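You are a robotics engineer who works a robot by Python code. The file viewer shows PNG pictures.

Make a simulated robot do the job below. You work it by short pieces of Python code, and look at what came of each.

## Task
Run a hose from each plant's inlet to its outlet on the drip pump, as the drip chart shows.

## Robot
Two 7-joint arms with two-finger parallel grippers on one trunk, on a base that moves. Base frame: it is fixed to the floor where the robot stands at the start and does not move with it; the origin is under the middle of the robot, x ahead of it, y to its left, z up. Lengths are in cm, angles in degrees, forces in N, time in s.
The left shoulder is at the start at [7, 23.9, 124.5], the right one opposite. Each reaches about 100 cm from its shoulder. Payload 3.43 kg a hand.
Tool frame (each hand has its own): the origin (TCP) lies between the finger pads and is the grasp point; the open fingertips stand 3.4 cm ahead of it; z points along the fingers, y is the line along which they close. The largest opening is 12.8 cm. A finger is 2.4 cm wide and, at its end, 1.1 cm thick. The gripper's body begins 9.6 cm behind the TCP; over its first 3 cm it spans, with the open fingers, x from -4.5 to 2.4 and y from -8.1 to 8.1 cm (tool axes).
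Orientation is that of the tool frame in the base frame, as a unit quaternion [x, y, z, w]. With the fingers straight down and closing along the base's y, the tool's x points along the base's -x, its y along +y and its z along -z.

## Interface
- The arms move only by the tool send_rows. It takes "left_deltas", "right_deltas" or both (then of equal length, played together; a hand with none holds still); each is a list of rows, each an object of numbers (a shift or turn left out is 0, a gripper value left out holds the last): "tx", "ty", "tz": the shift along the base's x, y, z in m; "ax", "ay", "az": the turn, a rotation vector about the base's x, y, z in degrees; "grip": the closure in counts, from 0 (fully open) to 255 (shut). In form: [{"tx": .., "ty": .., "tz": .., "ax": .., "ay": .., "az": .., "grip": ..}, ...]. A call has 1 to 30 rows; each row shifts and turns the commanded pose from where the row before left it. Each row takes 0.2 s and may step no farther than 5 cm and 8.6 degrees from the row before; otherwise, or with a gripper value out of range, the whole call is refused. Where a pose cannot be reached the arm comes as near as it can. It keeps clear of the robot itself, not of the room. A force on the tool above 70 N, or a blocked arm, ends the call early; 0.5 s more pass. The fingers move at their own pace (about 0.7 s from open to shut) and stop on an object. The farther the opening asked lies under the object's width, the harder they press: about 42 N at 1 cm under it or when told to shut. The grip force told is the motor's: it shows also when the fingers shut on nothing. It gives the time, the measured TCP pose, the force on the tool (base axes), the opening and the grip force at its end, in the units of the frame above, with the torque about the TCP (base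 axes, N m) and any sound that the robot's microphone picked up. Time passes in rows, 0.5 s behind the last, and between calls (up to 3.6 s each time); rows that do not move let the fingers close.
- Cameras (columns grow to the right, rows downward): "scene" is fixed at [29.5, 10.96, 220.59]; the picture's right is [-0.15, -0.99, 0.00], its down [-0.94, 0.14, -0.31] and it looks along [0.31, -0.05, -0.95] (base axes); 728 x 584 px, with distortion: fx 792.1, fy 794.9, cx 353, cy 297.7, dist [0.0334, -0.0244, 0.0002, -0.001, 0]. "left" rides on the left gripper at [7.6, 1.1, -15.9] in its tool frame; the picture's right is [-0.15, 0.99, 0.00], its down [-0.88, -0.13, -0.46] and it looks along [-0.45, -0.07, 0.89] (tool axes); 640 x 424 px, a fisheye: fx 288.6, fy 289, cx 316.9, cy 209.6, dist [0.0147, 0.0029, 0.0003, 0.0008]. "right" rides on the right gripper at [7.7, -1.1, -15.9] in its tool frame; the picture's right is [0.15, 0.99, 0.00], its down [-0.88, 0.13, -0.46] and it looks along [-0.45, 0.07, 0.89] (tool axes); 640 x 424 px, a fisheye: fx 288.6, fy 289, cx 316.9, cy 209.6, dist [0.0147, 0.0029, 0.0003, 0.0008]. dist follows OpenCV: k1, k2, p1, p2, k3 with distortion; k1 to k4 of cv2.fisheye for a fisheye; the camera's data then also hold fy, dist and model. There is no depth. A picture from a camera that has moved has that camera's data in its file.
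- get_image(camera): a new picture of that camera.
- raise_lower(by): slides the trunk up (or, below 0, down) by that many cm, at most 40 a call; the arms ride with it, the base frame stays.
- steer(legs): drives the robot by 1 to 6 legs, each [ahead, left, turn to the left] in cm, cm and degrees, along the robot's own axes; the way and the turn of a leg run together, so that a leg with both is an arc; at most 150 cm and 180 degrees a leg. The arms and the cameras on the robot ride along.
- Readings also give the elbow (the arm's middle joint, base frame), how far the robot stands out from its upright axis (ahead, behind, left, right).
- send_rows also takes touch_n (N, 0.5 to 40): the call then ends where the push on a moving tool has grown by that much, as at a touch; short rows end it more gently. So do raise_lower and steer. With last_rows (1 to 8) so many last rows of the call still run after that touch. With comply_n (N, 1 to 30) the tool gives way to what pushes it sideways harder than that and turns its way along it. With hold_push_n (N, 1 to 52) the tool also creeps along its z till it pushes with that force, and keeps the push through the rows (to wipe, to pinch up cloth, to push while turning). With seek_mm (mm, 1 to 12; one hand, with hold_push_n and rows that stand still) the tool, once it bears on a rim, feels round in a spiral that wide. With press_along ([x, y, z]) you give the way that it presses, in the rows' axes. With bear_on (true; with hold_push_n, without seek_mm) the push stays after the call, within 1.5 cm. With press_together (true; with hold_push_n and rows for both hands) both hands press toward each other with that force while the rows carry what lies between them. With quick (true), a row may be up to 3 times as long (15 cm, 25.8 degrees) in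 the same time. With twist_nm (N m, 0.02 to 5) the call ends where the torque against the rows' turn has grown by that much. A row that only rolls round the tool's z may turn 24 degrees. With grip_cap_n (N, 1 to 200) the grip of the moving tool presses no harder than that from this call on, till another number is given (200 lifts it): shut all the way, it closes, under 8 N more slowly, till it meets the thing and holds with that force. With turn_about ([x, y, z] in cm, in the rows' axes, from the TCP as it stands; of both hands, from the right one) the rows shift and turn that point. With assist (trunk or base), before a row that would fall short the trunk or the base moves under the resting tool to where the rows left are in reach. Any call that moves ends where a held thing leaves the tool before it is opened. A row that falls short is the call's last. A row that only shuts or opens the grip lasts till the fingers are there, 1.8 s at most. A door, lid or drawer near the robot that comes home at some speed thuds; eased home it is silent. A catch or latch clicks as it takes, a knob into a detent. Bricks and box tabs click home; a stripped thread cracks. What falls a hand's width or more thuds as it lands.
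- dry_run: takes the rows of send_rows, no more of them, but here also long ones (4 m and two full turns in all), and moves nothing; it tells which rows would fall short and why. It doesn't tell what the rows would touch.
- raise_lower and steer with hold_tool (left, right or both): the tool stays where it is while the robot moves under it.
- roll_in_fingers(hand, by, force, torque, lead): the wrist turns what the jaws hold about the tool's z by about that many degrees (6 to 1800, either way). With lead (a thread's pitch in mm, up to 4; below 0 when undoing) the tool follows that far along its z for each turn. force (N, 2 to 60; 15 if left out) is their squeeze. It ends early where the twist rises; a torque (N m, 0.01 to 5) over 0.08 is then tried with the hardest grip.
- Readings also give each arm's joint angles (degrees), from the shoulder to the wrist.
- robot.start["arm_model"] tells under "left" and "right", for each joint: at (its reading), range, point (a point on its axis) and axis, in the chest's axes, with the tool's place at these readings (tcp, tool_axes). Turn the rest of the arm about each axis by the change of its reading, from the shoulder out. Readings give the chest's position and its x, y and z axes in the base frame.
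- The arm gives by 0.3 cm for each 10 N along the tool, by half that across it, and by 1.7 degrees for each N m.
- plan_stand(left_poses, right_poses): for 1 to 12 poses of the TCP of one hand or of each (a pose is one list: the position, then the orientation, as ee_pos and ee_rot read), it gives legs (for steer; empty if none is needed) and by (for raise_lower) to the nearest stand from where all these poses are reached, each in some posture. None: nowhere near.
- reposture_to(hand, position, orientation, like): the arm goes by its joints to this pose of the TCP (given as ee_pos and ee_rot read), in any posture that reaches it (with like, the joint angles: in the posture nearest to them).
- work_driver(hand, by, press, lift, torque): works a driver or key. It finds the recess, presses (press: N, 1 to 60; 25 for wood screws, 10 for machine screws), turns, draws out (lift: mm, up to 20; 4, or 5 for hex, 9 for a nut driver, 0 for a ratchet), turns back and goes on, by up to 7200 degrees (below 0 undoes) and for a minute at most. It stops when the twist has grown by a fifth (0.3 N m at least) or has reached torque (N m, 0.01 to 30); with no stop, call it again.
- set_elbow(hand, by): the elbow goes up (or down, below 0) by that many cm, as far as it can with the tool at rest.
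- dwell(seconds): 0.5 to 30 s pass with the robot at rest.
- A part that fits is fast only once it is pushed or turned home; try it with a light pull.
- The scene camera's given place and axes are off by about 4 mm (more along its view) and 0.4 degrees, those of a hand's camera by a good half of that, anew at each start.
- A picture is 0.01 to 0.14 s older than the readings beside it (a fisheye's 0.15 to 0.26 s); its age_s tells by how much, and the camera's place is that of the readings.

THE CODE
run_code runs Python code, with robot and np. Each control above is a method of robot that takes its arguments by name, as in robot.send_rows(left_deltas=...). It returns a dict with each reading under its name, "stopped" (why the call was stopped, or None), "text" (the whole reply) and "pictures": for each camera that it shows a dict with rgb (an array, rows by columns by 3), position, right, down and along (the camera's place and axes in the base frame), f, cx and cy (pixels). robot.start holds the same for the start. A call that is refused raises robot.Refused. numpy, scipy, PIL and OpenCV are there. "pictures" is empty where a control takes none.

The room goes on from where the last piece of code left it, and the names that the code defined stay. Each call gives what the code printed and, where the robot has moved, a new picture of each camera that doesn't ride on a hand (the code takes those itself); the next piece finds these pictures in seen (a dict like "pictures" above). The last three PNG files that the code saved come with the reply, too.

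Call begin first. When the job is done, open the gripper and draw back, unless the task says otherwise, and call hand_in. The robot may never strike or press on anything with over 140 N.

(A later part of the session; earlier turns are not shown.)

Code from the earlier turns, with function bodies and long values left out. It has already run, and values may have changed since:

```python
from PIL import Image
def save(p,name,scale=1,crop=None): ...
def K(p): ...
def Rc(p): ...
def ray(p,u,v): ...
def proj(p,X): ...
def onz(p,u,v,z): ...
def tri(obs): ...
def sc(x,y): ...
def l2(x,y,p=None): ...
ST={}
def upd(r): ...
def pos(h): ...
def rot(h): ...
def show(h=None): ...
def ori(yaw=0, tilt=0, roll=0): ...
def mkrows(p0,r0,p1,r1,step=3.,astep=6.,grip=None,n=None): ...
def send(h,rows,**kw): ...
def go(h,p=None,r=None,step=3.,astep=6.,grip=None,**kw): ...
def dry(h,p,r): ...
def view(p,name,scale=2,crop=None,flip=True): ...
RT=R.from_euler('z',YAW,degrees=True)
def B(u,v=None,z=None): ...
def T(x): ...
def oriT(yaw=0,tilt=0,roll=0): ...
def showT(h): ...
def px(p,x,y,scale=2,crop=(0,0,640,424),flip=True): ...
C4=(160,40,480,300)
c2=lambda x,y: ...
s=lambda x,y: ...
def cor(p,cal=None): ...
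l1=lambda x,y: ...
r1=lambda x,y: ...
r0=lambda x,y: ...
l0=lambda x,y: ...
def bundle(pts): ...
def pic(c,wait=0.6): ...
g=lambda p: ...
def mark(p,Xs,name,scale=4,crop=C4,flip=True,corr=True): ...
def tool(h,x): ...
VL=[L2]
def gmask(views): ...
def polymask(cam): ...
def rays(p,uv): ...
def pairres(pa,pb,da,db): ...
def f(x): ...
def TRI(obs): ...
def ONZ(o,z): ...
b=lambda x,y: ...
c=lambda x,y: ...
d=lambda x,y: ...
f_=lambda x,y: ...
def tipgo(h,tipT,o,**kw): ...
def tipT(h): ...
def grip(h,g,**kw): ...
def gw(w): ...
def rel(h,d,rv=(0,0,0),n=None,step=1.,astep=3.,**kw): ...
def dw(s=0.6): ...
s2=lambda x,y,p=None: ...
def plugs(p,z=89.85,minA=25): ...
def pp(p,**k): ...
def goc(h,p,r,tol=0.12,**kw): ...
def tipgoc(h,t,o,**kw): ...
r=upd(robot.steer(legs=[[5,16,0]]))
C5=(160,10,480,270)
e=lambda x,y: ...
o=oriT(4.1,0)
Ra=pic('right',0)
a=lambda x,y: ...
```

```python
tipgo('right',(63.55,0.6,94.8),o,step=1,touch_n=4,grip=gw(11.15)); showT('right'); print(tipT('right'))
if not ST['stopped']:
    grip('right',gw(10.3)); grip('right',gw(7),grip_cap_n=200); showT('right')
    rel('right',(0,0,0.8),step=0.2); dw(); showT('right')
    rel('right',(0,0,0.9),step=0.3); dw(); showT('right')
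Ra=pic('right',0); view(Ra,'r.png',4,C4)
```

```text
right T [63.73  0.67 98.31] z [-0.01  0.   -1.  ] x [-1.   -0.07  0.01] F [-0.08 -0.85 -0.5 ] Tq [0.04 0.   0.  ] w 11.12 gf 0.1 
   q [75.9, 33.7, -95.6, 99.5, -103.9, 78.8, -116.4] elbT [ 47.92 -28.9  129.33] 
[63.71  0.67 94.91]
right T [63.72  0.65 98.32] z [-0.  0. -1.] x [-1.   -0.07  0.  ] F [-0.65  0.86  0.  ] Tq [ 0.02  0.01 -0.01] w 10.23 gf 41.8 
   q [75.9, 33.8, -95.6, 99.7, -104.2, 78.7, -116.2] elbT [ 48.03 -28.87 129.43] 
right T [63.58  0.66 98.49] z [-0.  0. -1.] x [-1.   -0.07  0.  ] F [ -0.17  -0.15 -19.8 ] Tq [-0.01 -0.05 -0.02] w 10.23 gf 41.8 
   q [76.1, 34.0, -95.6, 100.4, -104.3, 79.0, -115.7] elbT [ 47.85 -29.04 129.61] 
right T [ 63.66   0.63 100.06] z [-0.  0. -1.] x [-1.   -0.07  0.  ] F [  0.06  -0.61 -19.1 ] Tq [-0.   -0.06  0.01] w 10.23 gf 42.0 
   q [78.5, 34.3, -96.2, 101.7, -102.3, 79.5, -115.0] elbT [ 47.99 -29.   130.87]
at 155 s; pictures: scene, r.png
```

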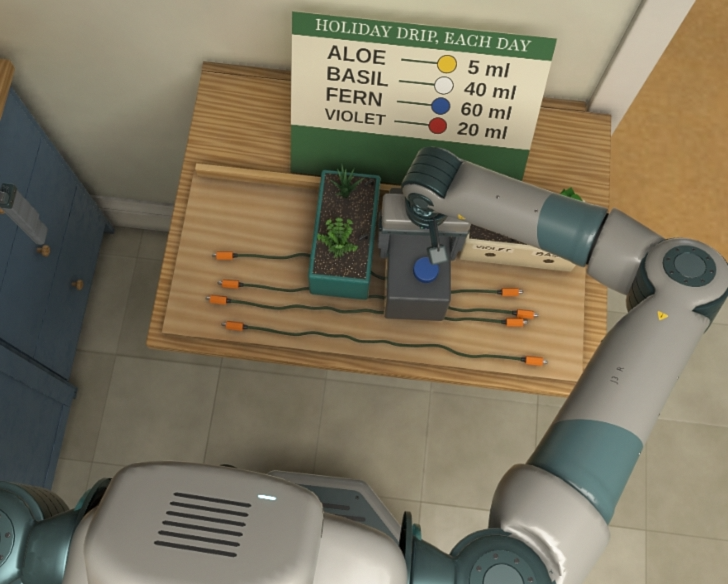

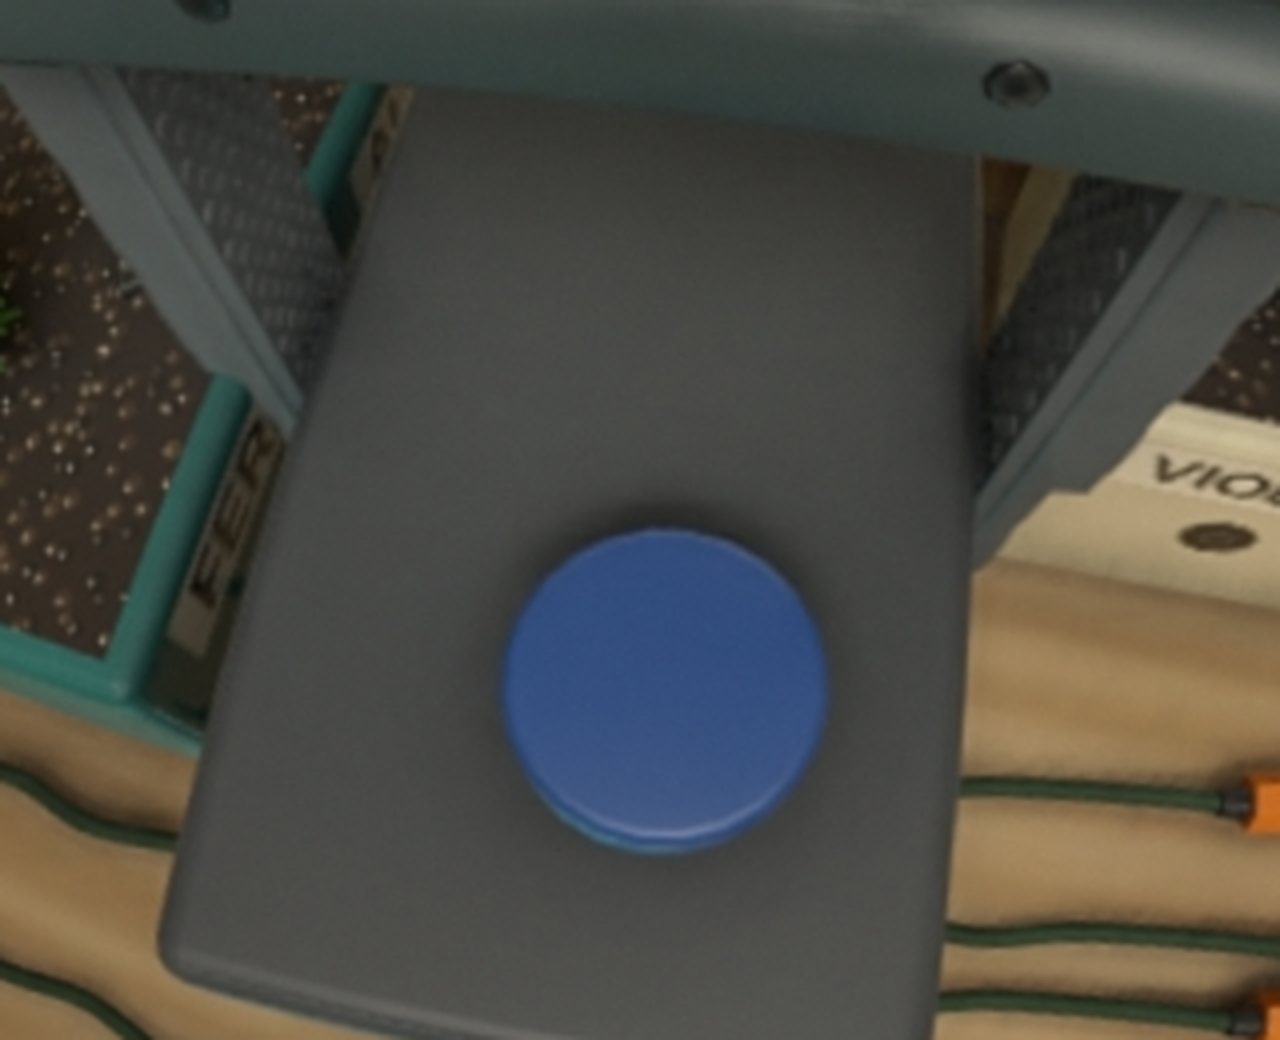

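```python
def Fz(h): return ST[h+'_force'][2]
def lower_until(h,thr=-3,step=0.3,maxn=25):
    for i in range(maxn):
        rel(h,(0,0,-step),n=2); dw(0.5)
        print('  z %.2f Fz %.1f'%(tipT(h)[2],Fz(h)),RT.inv().apply(ST[h+'_ft_torque']))
        if Fz(h)>thr: break
rel('right',(0,-1.45,0),(0,0,-4.1),n=6,touch_n=8); dw(); showT('right')
rel('right',(0,0,-1.0),step=0.3); lower_until('right',thr=-3,step=0.25); showT('right')
```

```text
right T [ 63.64  -0.77 100.01] z [-0. -0. -1.] x [-1. -0.  0.] F [  0.42  -0.41 -19.1 ] Tq [-0.04 -0.07  0.04] w 10.23 gf 42.0 
   q [78.3, 35.8, -95.9, 101.8, -102.2, 79.6, -112.3] elbT [ 47.59 -30.13 130.62] 
  z 95.38 Fz -18.7 [-0.05 -0.05  0.02]
  z 95.09 Fz -19.1 [ 0.01 -0.04 -0.02]
  z 94.86 Fz -15.5 [ 0.03 -0.03 -0.03]
  z 94.84 Fz -10.2 [-0.02 -0.07 -0.04]
  z 94.83 Fz -4.5 [ 0.05 -0.1  -0.1 ]
  z 94.84 Fz 3.0 [ 0.08 -0.08  0.  ]
right T [63.6  -0.76 98.24] z [ 0.  0. -1.] x [-1.  0. -0.] F [2.04 0.13 3.  ] Tq [ 0.08 -0.08  0.  ] w 10.23 gf 41.9 
   q [76.8, 35.4, -96.4, 100.5, -103.6, 78.2, -112.8] elbT [ 47.61 -30.01 129.83]
at 167 s; pictures: scene
```

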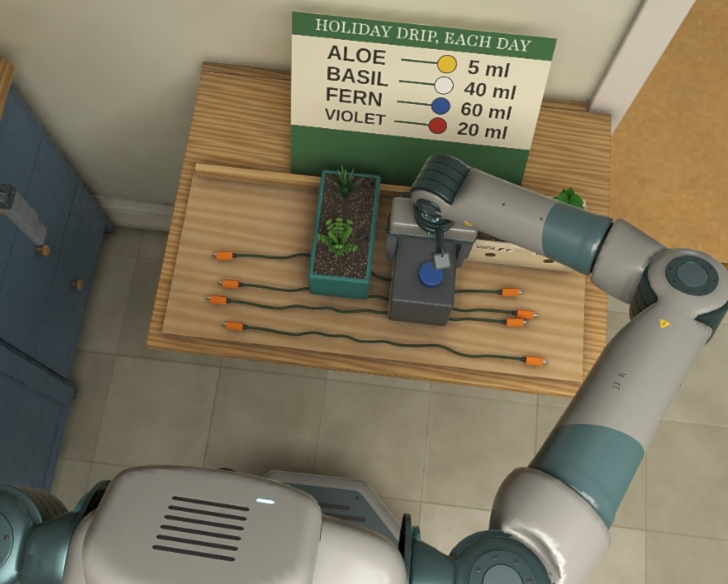

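```python
grip('right',gw(11.3)); rel('right',(0,0,6),step=2,touch_n=6); tipgo('right',(65,0,112),oriT(0,0)); tipgo('right',(66.9,13.2,112),oriT(0,0),grip=gw(11.6))
tipgoc('right',(66.9,13.2,100),oriT(0,0),step=2); dw(); print(tipT('right'))
Ra=pic('right',0); mark(Ra,[B(76.41,18.31,97.4),B(76.47,8.18,97.4),B(56.9,8.15,97.9),B(56.9,18.2,97.9),B(66.7,8.15,97.7),B(66.7,18.25,97.7)],'r.png')
La=pic('left',0); view(La,'l.png',2)
```

```text
[66.9  13.38 99.97]
at 179 s; pictures: scene, r.png, l.png
```

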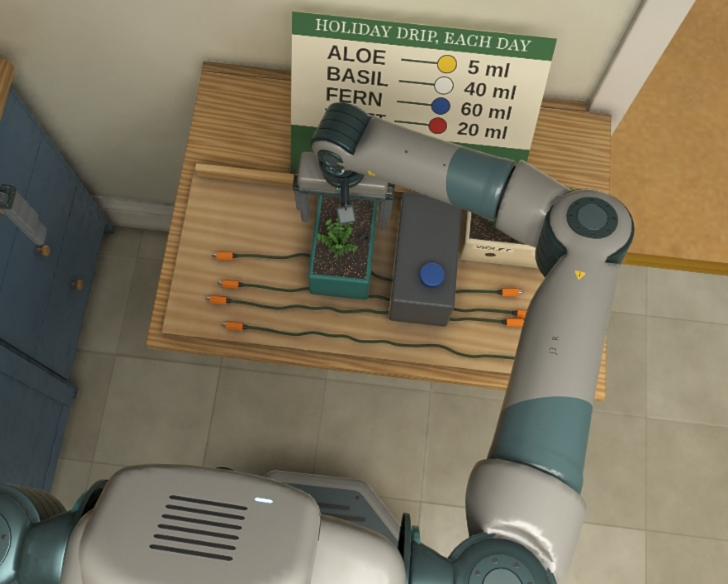

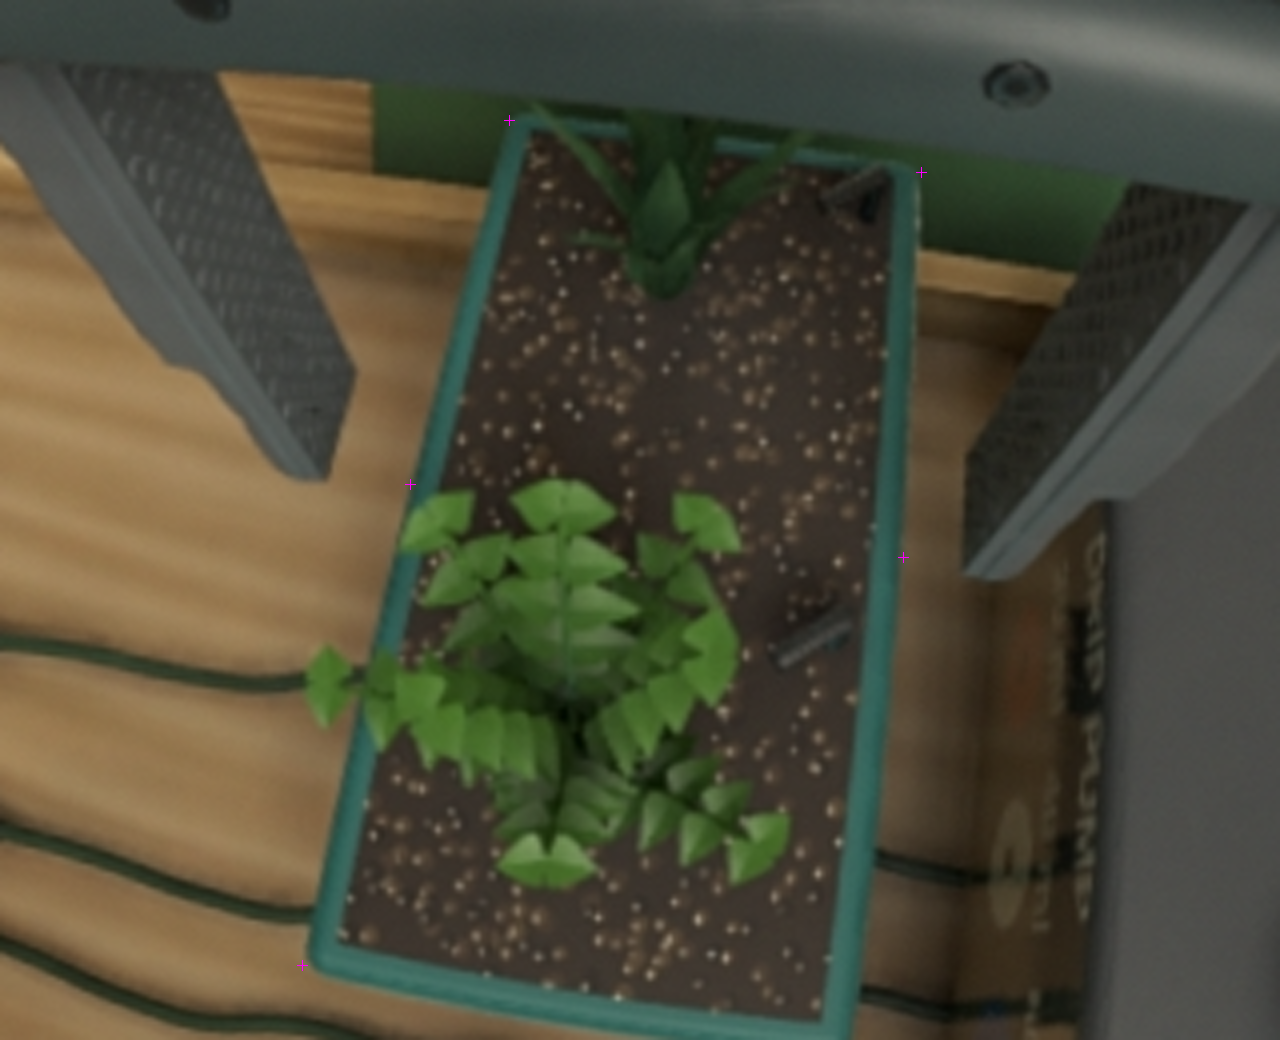

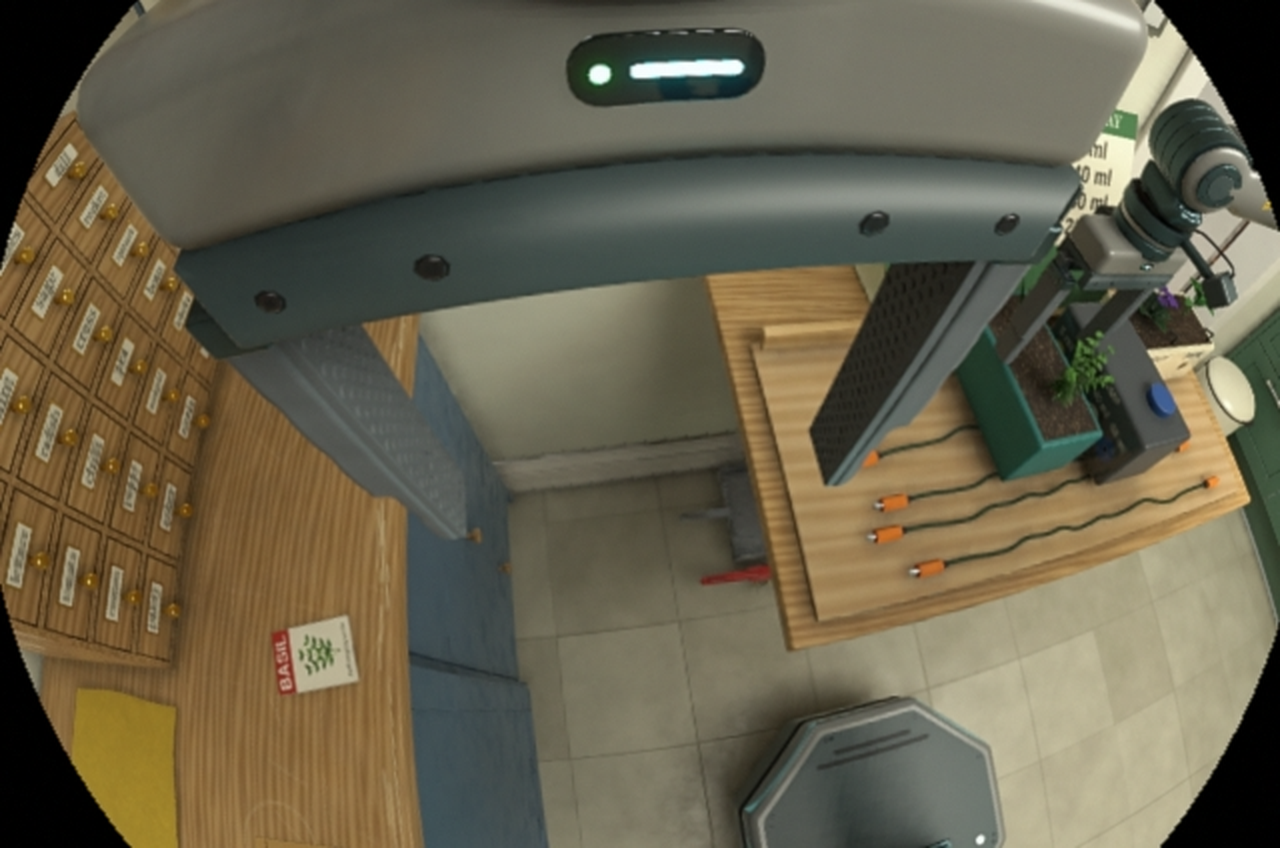

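```python
tipgo('right',(66.85,13.15,94.0),oriT(0,0),step=1,touch_n=4); showT('right'); print(tipT('right'))
if not ST['stopped']:
    grip('right',gw(10.4)); grip('right',gw(7)); showT('right')
    rel('right',(-0.15,0,0.9),step=0.2); dw(); showT('right')
    rel('right',(-0.3,0,0.9),step=0.3); dw(); showT('right')
Ra=pic('right',0); view(Ra,'r.png',4,C4)
```

```text
stopped: stopped in row 6 (right hand): the force on the tool changed by as much as was asked; the commanded pose now lies on the row's line, as far along as the tool got
right T [66.8  13.   98.01] z [-0.  0. -1.] x [-1.  0.  0.] F [-0.33 -0.71  1.1 ] Tq [ 0.02 -0.    0.02] w 11.58 gf 0.0 
   q [76.4, 17.3, -95.7, 85.9, -102.5, 79.3, -109.3] elbT [ 52.52 -17.34 128.61] stopped in row 6 (right hand): the force on the tool changed by as much as was asked; the commanded pose now lies on the row's line, as far along as the tool got
[66.8  13.02 94.61]
at 183 s; pictures: scene, r.png
```

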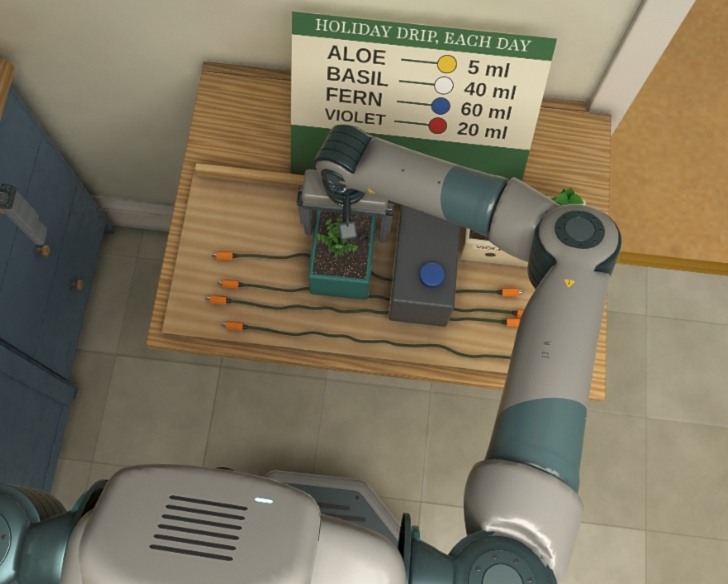

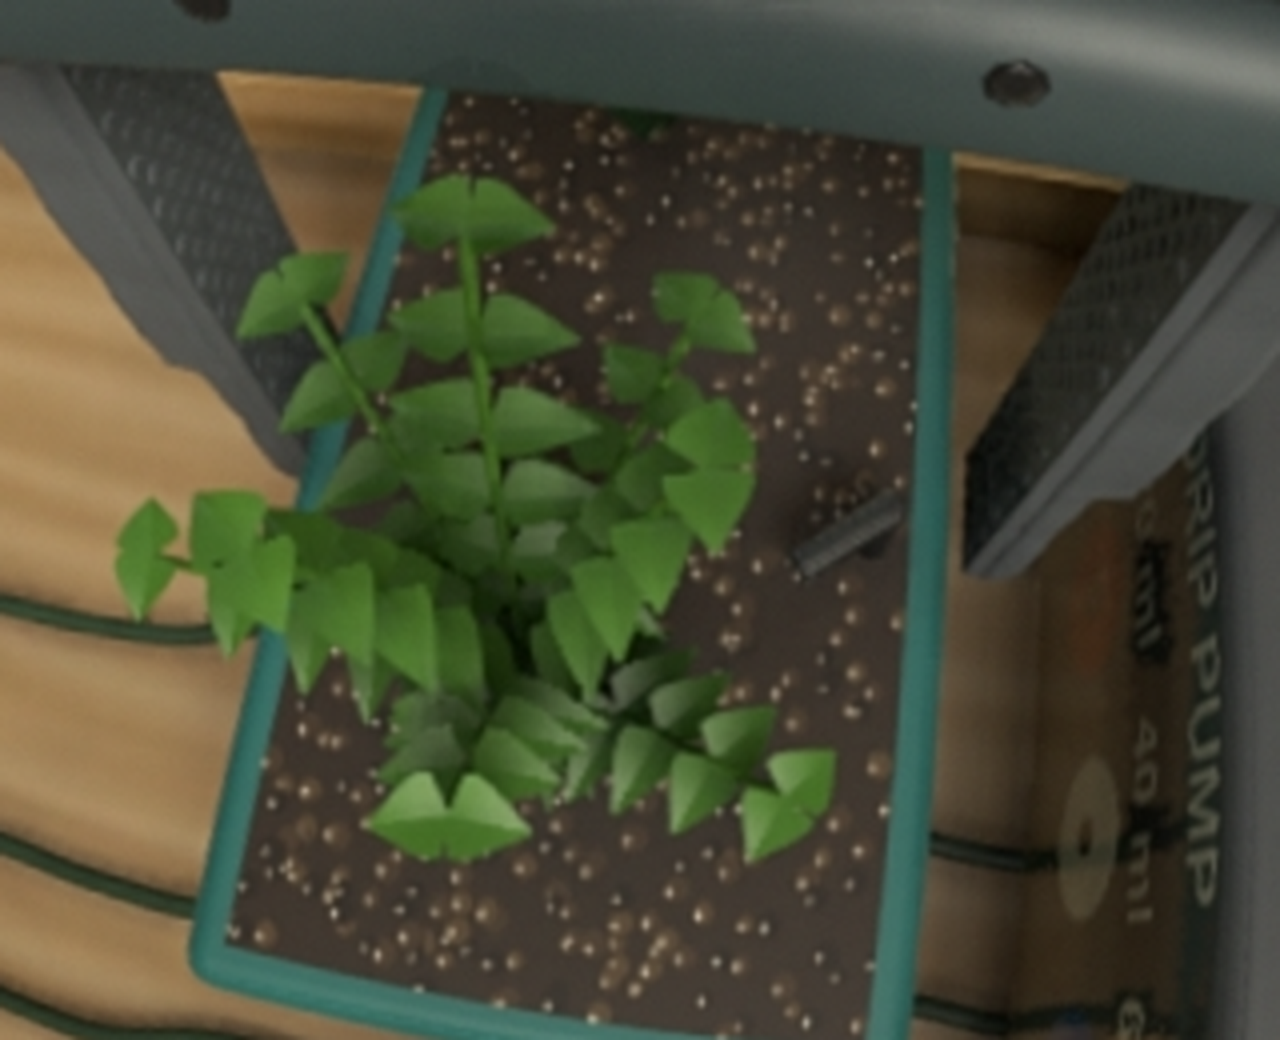

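```python
rel('right',(0,0.12,0.35),n=2); dw(); showT('right')
grip('right',gw(10.4)); grip('right',gw(7)); showT('right')
rel('right',(-0.15,0,0.9),step=0.2); dw(); showT('right')
rel('right',(-0.3,0,0.9),step=0.3); dw(); showT('right')
Ra=pic('right',0); view(Ra,'r.png',4,C4)
```

```text
right T [67.   13.16 98.27] z [-0.  0. -1.] x [-1.  0.  0.] F [0.24 0.27 0.2 ] Tq [-0.04 -0.05 -0.01] w 11.58 gf 0.0 
   q [76.7, 17.1, -95.6, 85.9, -102.2, 79.6, -109.2] elbT [ 52.25 -17.09 129.03] 
right T [67.01 13.17 98.27] z [-0. -0. -1.] x [-1. -0.  0.] F [ 1.67 -0.07 -0.8 ] Tq [ 0.03 -0.01  0.06] w 10.22 gf 41.9 
   q [76.7, 17.0, -95.6, 86.0, -102.3, 79.7, -109.0] elbT [ 52.25 -17.09 129.03] 
right T [66.55 13.09 98.55] z [-0.    0.01 -1.  ] x [-1.    0.01  0.  ] F [  1.78   2.24 -15.2 ] Tq [ 0.22 -0.12 -0.09] w 10.22 gf 42.0 
   q [76.7, 17.5, -95.5, 87.1, -102.3, 79.6, -108.4] elbT [ 52.46 -17.7  128.82] 
right T [66.28 13.11 99.93] z [ 0.   -0.01 -1.  ] x [-1. -0. -0.] F [  0.42  -3.1  -19.2 ] Tq [-0.11 -0.15  0.17] w 10.22 gf 41.7 
   q [78.0, 17.7, -95.3, 88.8, -101.8, 81.1, -107.5] elbT [ 52.67 -17.8  130.09]
at 189 s; pictures: scene, r.png
```

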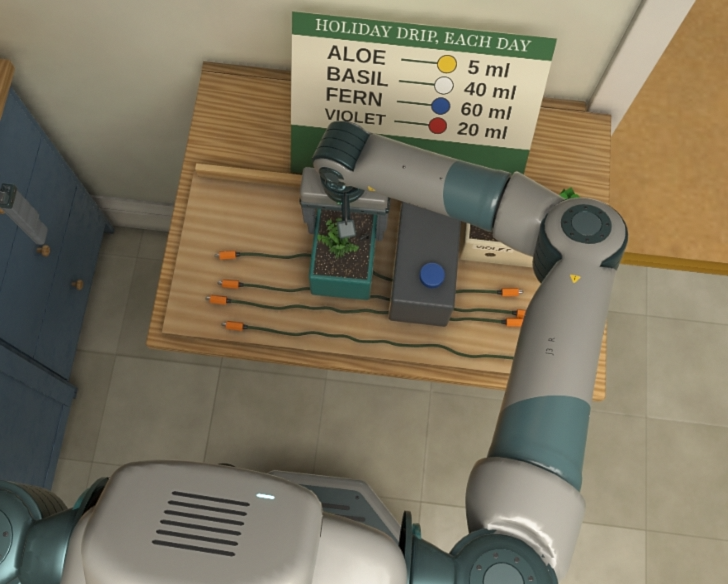

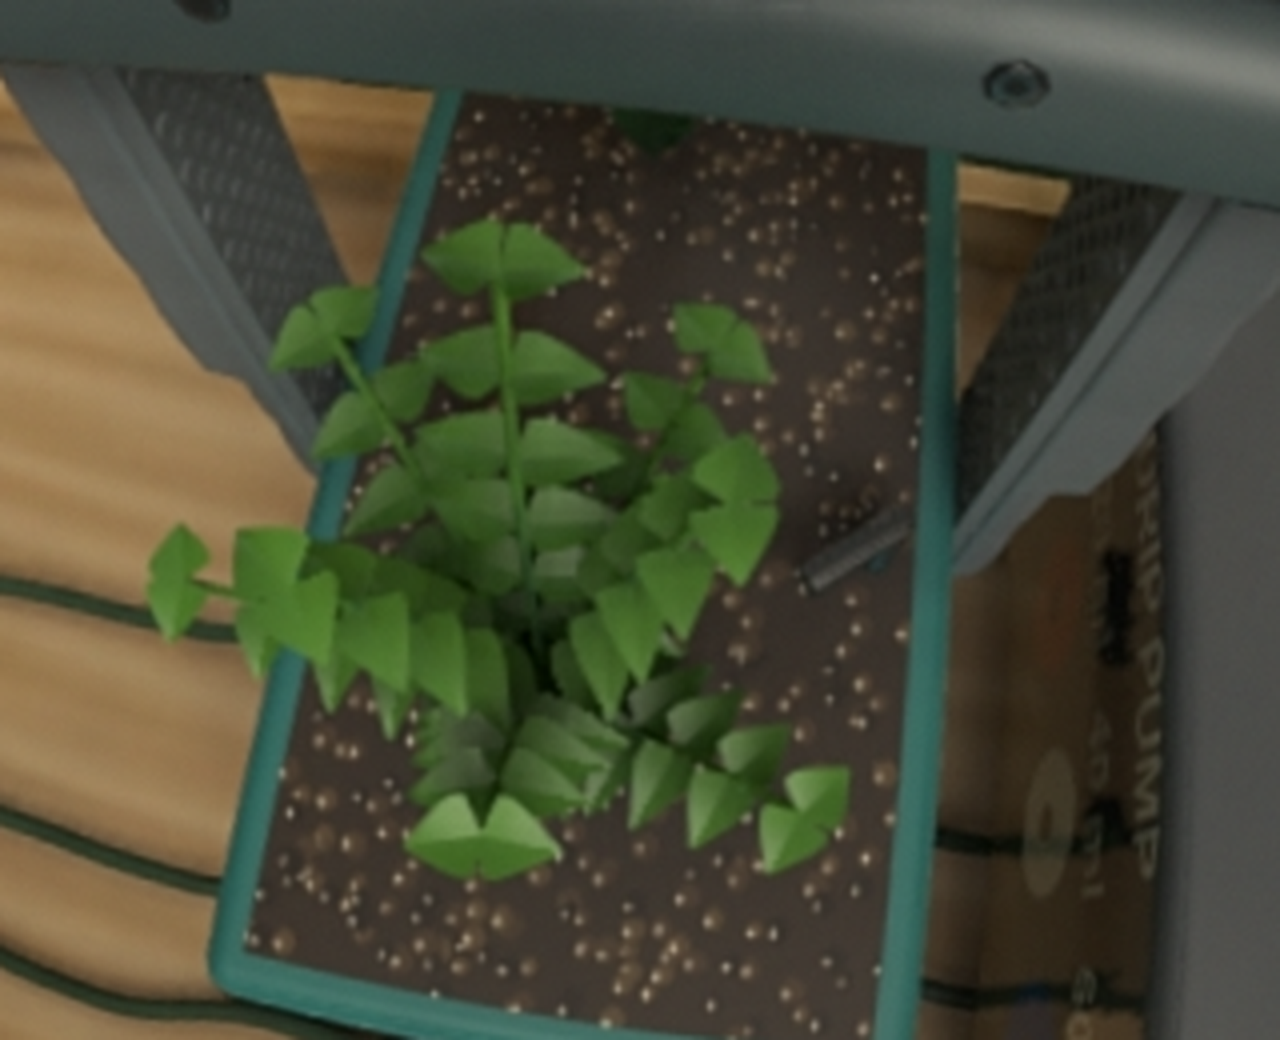

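```python
P=B(55,36,103); o=oriT(-60,35)
print(dry('left',P,o))
P=B(50,33,103); o=oriT(-40,35)
print(dry('left',P,o))
dw(1.0); showT('right'); showT('left')
La=pic('left',0); view(La,'l.png',6,(30,70,250,260))
```

```text
every row is in reach
every row is in reach
right T [66.29 13.13 99.94] z [ 0.   -0.01 -1.  ] x [-1. -0. -0.] F [  0.16  -2.54 -19.5 ] Tq [-0.1  -0.15  0.14] w 10.22 gf 42.3 
   q [78.0, 17.7, -95.3, 88.8, -101.8, 81.1, -107.4] elbT [ 52.33 -17.31 129.63] 
left T [ 50.11  58.35 126.16] z [-0. -0. -1.] x [-1.  0.  0.] F [ 0.79  0.52 -0.5 ] Tq [ 0.    0.02 -0.01] w 12.76 gf 0.1 
   q [91.2, 74.6, -71.8, 122.7, -79.1, 105.8, -130.4] elbT [ 26.05  80.79 140.01]
at 190 s; pictures: scene, l.png
```

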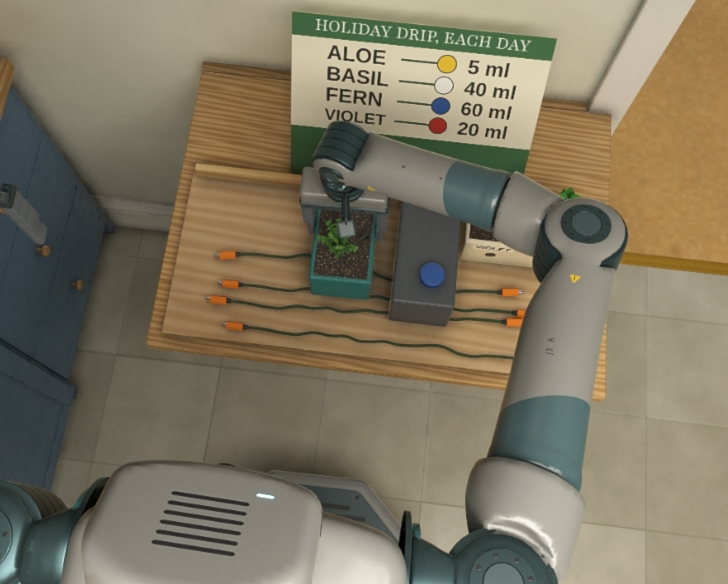

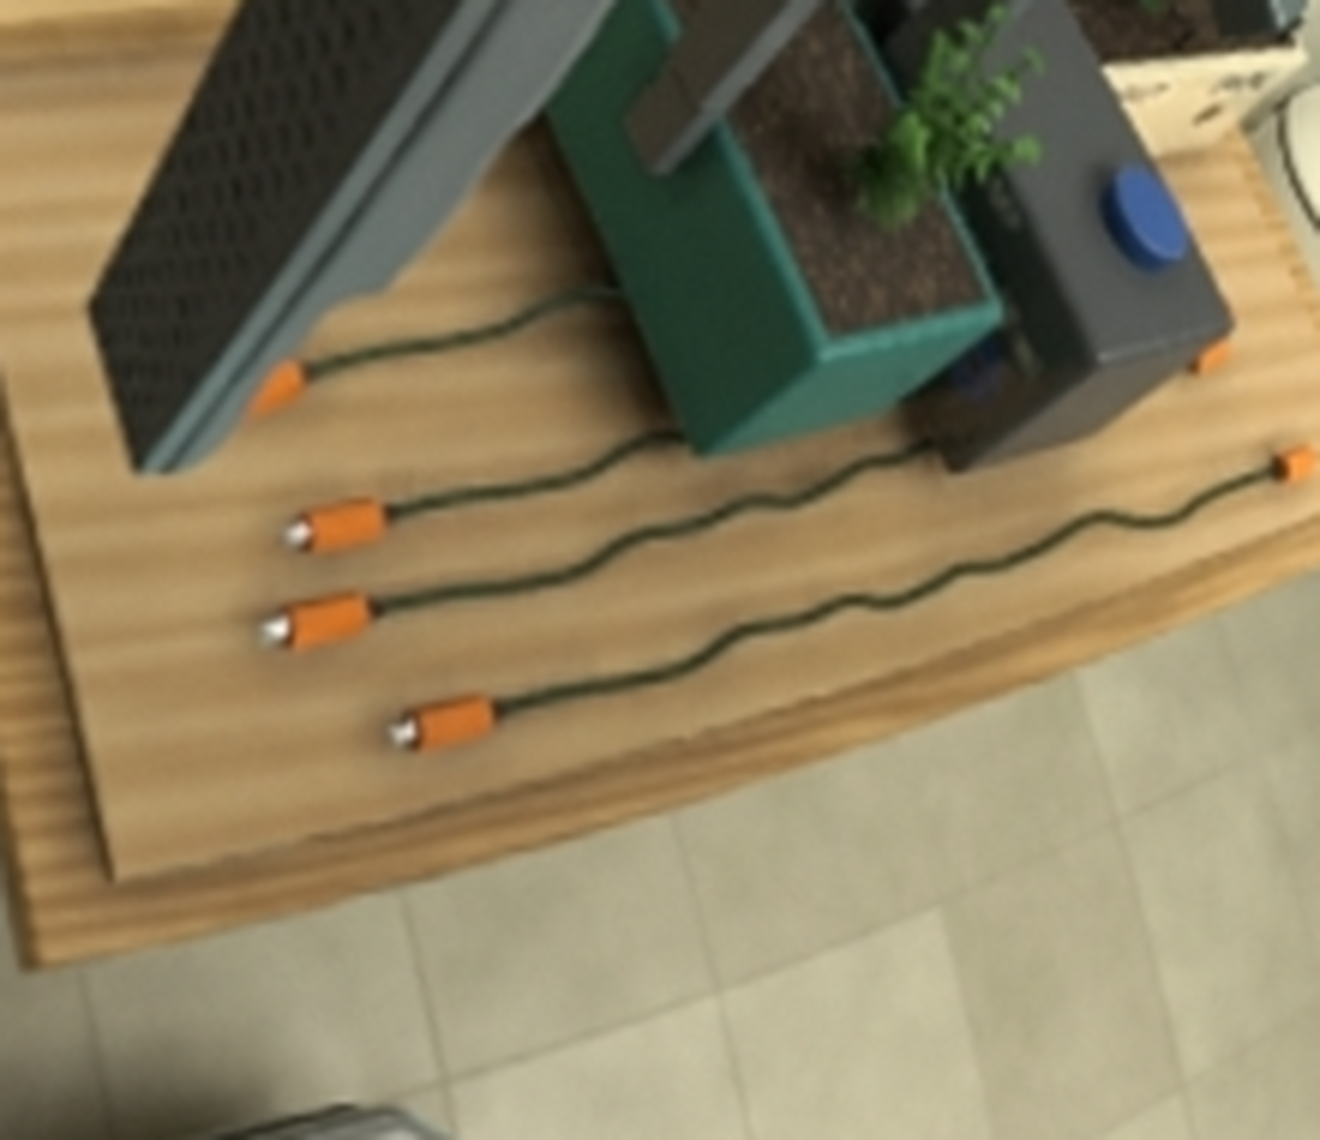

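```python
for P,o in [((60,32,97),(-75,60)),((60,32,97),(-60,60)),((56,30,97),(-55,60)),((56,30,98),(-55,50))]:
    print(P,o,dry('left',B(*P),oriT(*o)))
```

```text
(60, 32, 97) (-75, 60) every row is in reach
(60, 32, 97) (-60, 60) every row is in reach
(56, 30, 97) (-55, 60) every row is in reach
(56, 30, 98) (-55, 50) every row is in reach
at 190 s; pictures: scene
```

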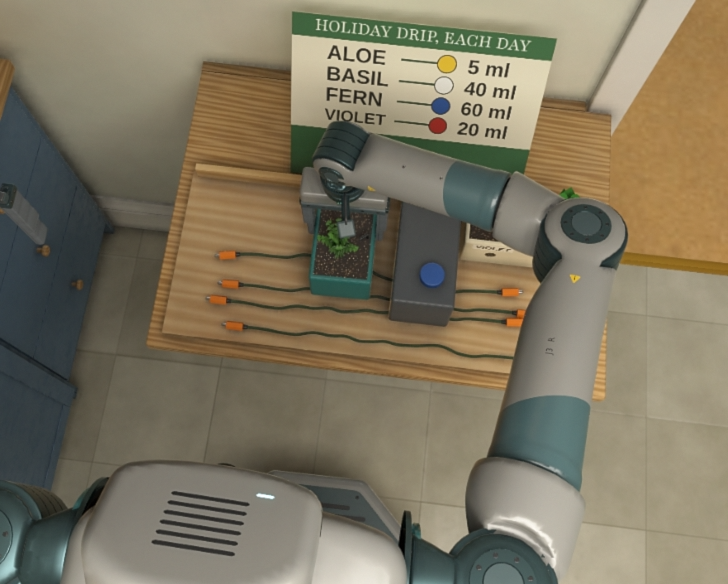

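```python
go('left',B(52,42,110),oriT(-40,35)); showT('left'); go('left',B(56,30,96),oriT(-55,58),step=2); showT('left')
La=pic('left'); view(La,'l.png',5,(190,50,450,260))
```

```text
left T [ 51.89  42.04 109.8 ] z [ 0.44 -0.37 -0.82] x [-0.63  0.52 -0.58] F [-0.62 -0.37 -0.1 ] Tq [-0.03  0.    0.01] w 12.76 gf 0.0 
   q [67.9, 74.4, -83.8, 142.3, -125.2, 55.2, -144.8] elbT [ 25.31  80.71 132.85] 
left T [55.99 30.   96.11] z [ 0.49 -0.69 -0.53] x [-0.3   0.43 -0.85] F [ 0.39 -1.45 -0.7 ] Tq [-0.02  0.    0.  ] w 12.76 gf 0.0 
   q [40.8, 57.7, -80.7, 121.0, -157.3, 20.5, -148.1] elbT [ 28.71  74.58 118.89]
at 196 s; pictures: scene, l.png
```

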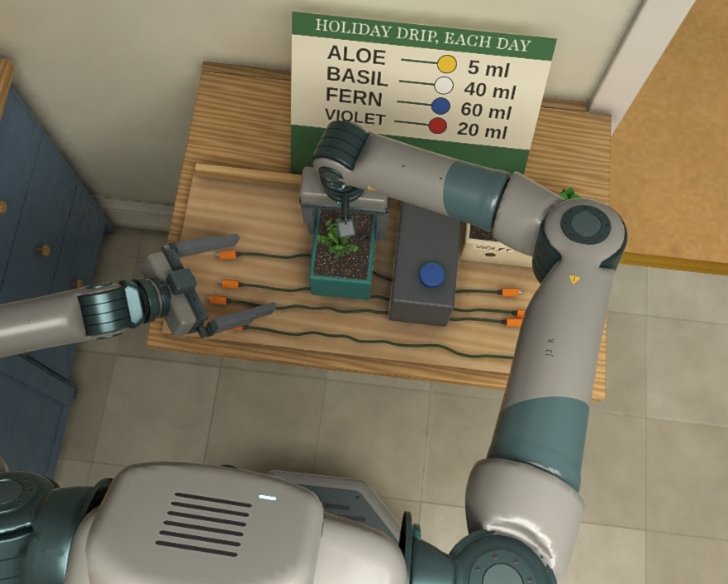

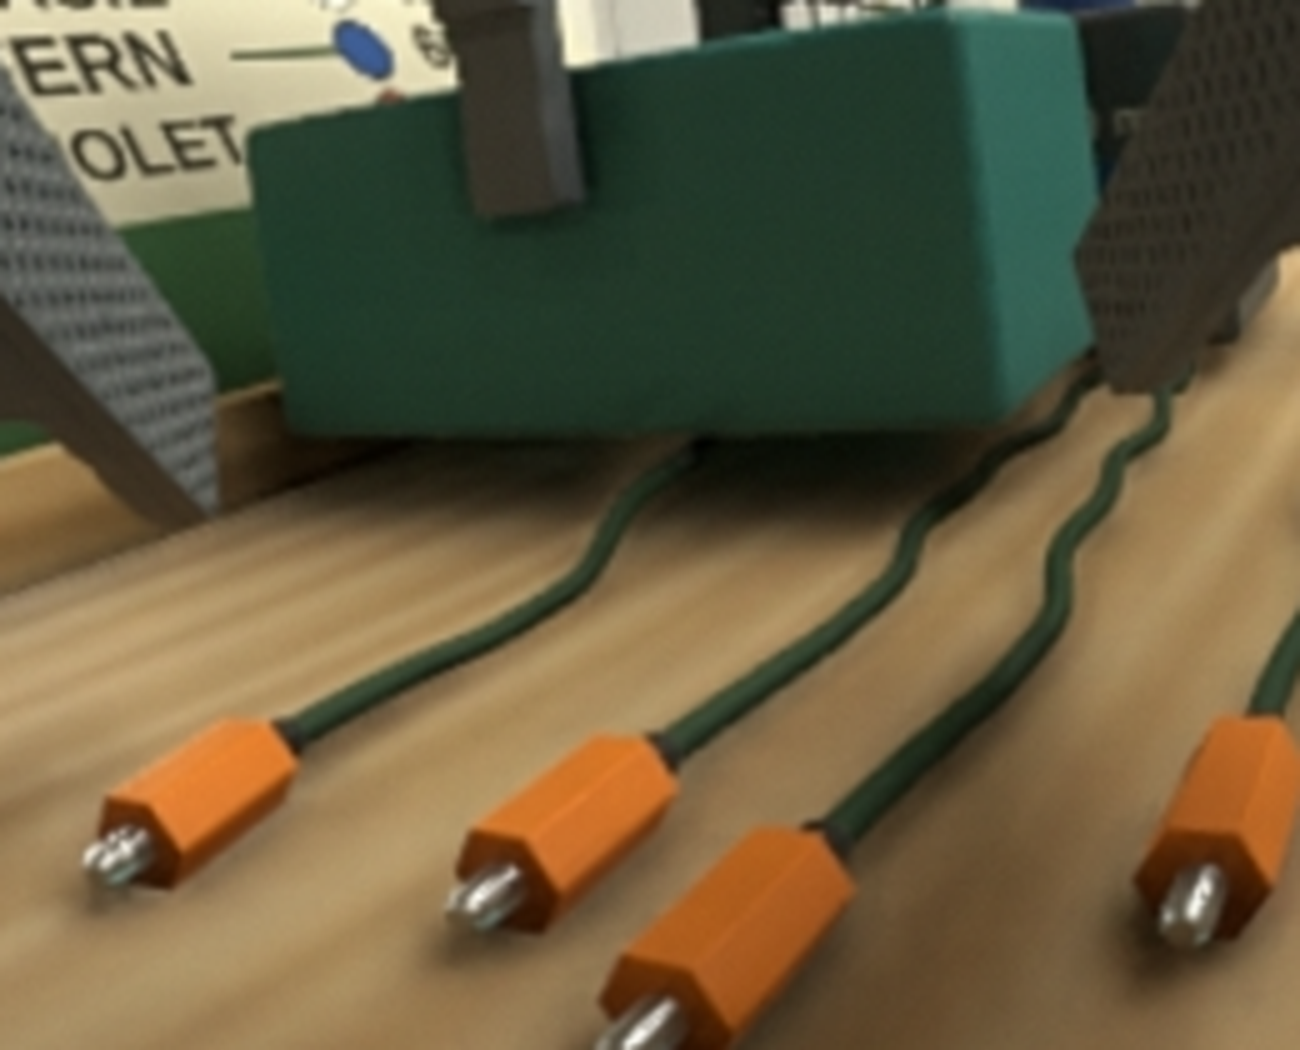

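```python
ims=[]
for i in range(3):
    rel('right',(0,0,0.6),step=0.2,touch_n=6); dw(); showT('right')
    La=pic('left',0); ims.append(La['rgb'][130:220,220:380][::-1,::-1])
Image.fromarray(np.vstack(ims)).resize((800,1350),Image.LANCZOS).save('l.png')
Ra=pic('right',0); view(Ra,'r.png',4,C4)
```

```text
right T [ 66.34  12.82 100.36] z [-0.   -0.01 -1.  ] x [-1. -0.  0.] F [ -2.55  -7.1  -21.9 ] Tq [-0.35 -0.13  0.22] w 10.22 gf 42.1 
   q [79.0, 17.7, -95.0, 89.3, -101.0, 82.3, -107.3] elbT [ 52.59 -17.59 129.84] 
right T [ 66.42  12.79 100.95] z [-0.   -0.01 -1.  ] x [-1. -0.  0.] F [ -1.85  -7.02 -23.1 ] Tq [-0.29 -0.21  0.23] w 10.22 gf 42.3 
   q [79.4, 17.9, -94.8, 89.6, -100.7, 82.6, -107.3] elbT [ 52.84 -17.73 130.53] 
right T [ 66.35  12.81 101.53] z [ 0.01 -0.01 -1.  ] x [-1.   -0.01 -0.01] F [ -1.11  -6.3  -25.  ] Tq [-0.1  -0.33  0.26] w 10.22 gf 41.5 
   q [79.8, 18.2, -94.5, 90.3, -100.6, 82.7, -107.0] elbT [ 52.64 -17.88 130.47]
at 201 s; pictures: scene, l.png, r.png
```

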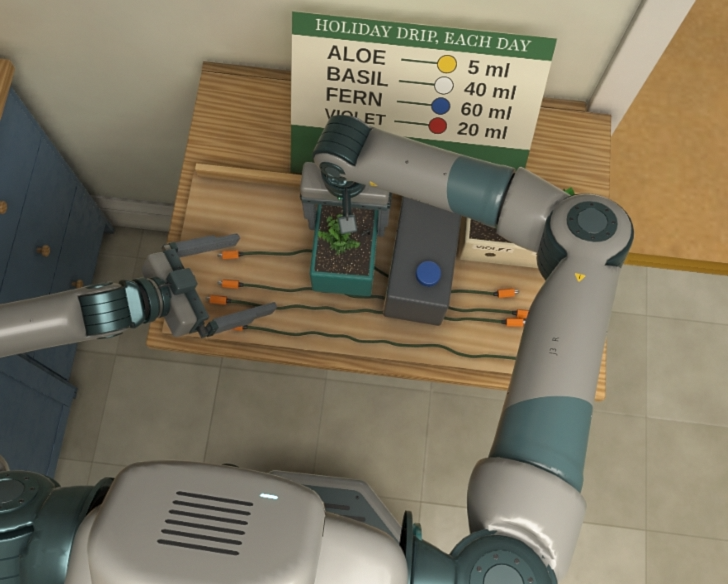

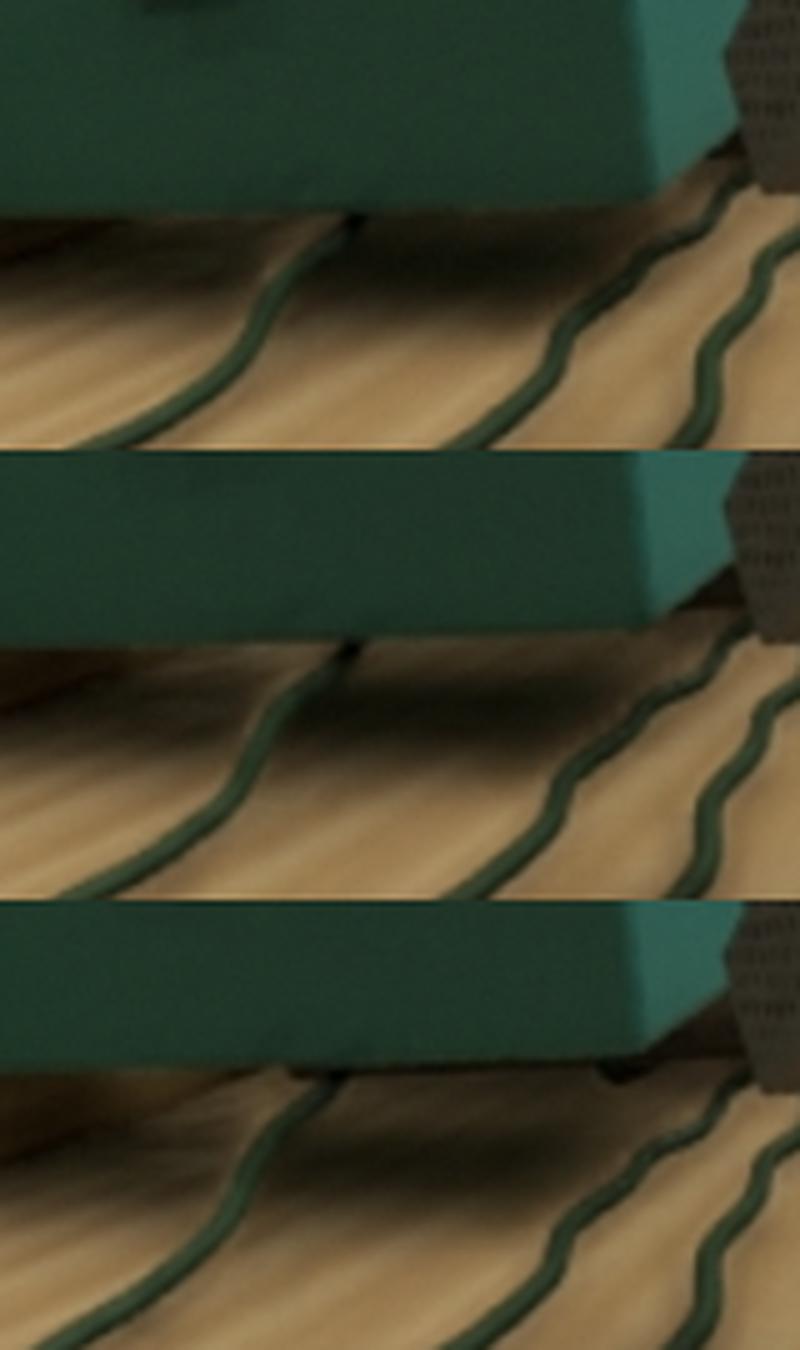

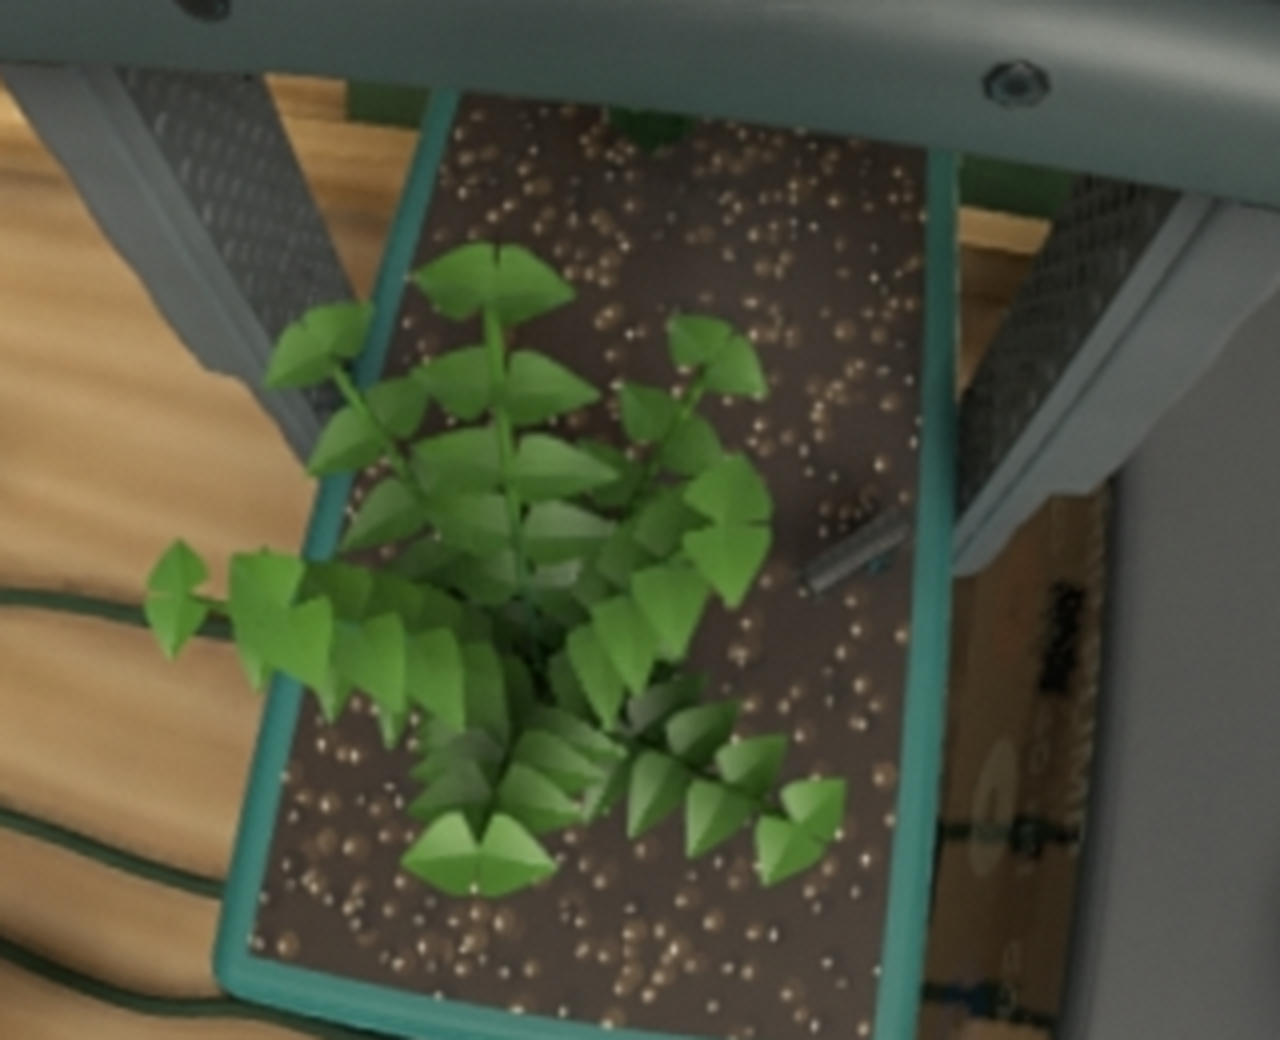

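```python
rel('right',(0,-0.7,0),n=3); dw(); showT('right')
P=B(53,33,94.5); o=oriT(-55,74)
t=dry('left',P,o); print(t)
if 'short' not in t:
    go('left',B(53,33,96.5),oriT(-55,66),step=1.5,astep=3,touch_n=8); go('left',P,o,step=1,astep=2,touch_n=8); showT('left')
La=pic('left'); print(T(La['position'])); view(La,'l.png',7,(230,70,410,220))
```

```text
right T [ 66.34  12.32 101.66] z [ 0. -0. -1.] x [-1. -0. -0.] F [ -0.43  -3.43 -22.3 ] Tq [ 0.05 -0.29  0.15] w 10.22 gf 42.1 
   q [79.8, 19.1, -94.2, 90.9, -100.3, 82.5, -107.1] elbT [ 52.7  -18.77 130.55] 
every row is in reach
left T [53.01 32.79 94.58] z [ 0.56 -0.78 -0.27] x [-0.15  0.22 -0.96] F [ 0.11 -0.8   0.2 ] Tq [ 0.02 -0.01  0.01] w 12.76 gf 0.1 
   q [12.8, 57.9, -58.0, 114.5, -163.3, -3.1, -156.2] elbT [ 18.73  74.98 113.92] 
[43.83 47.84 91.43]
at 207 s; pictures: scene, l.png
```

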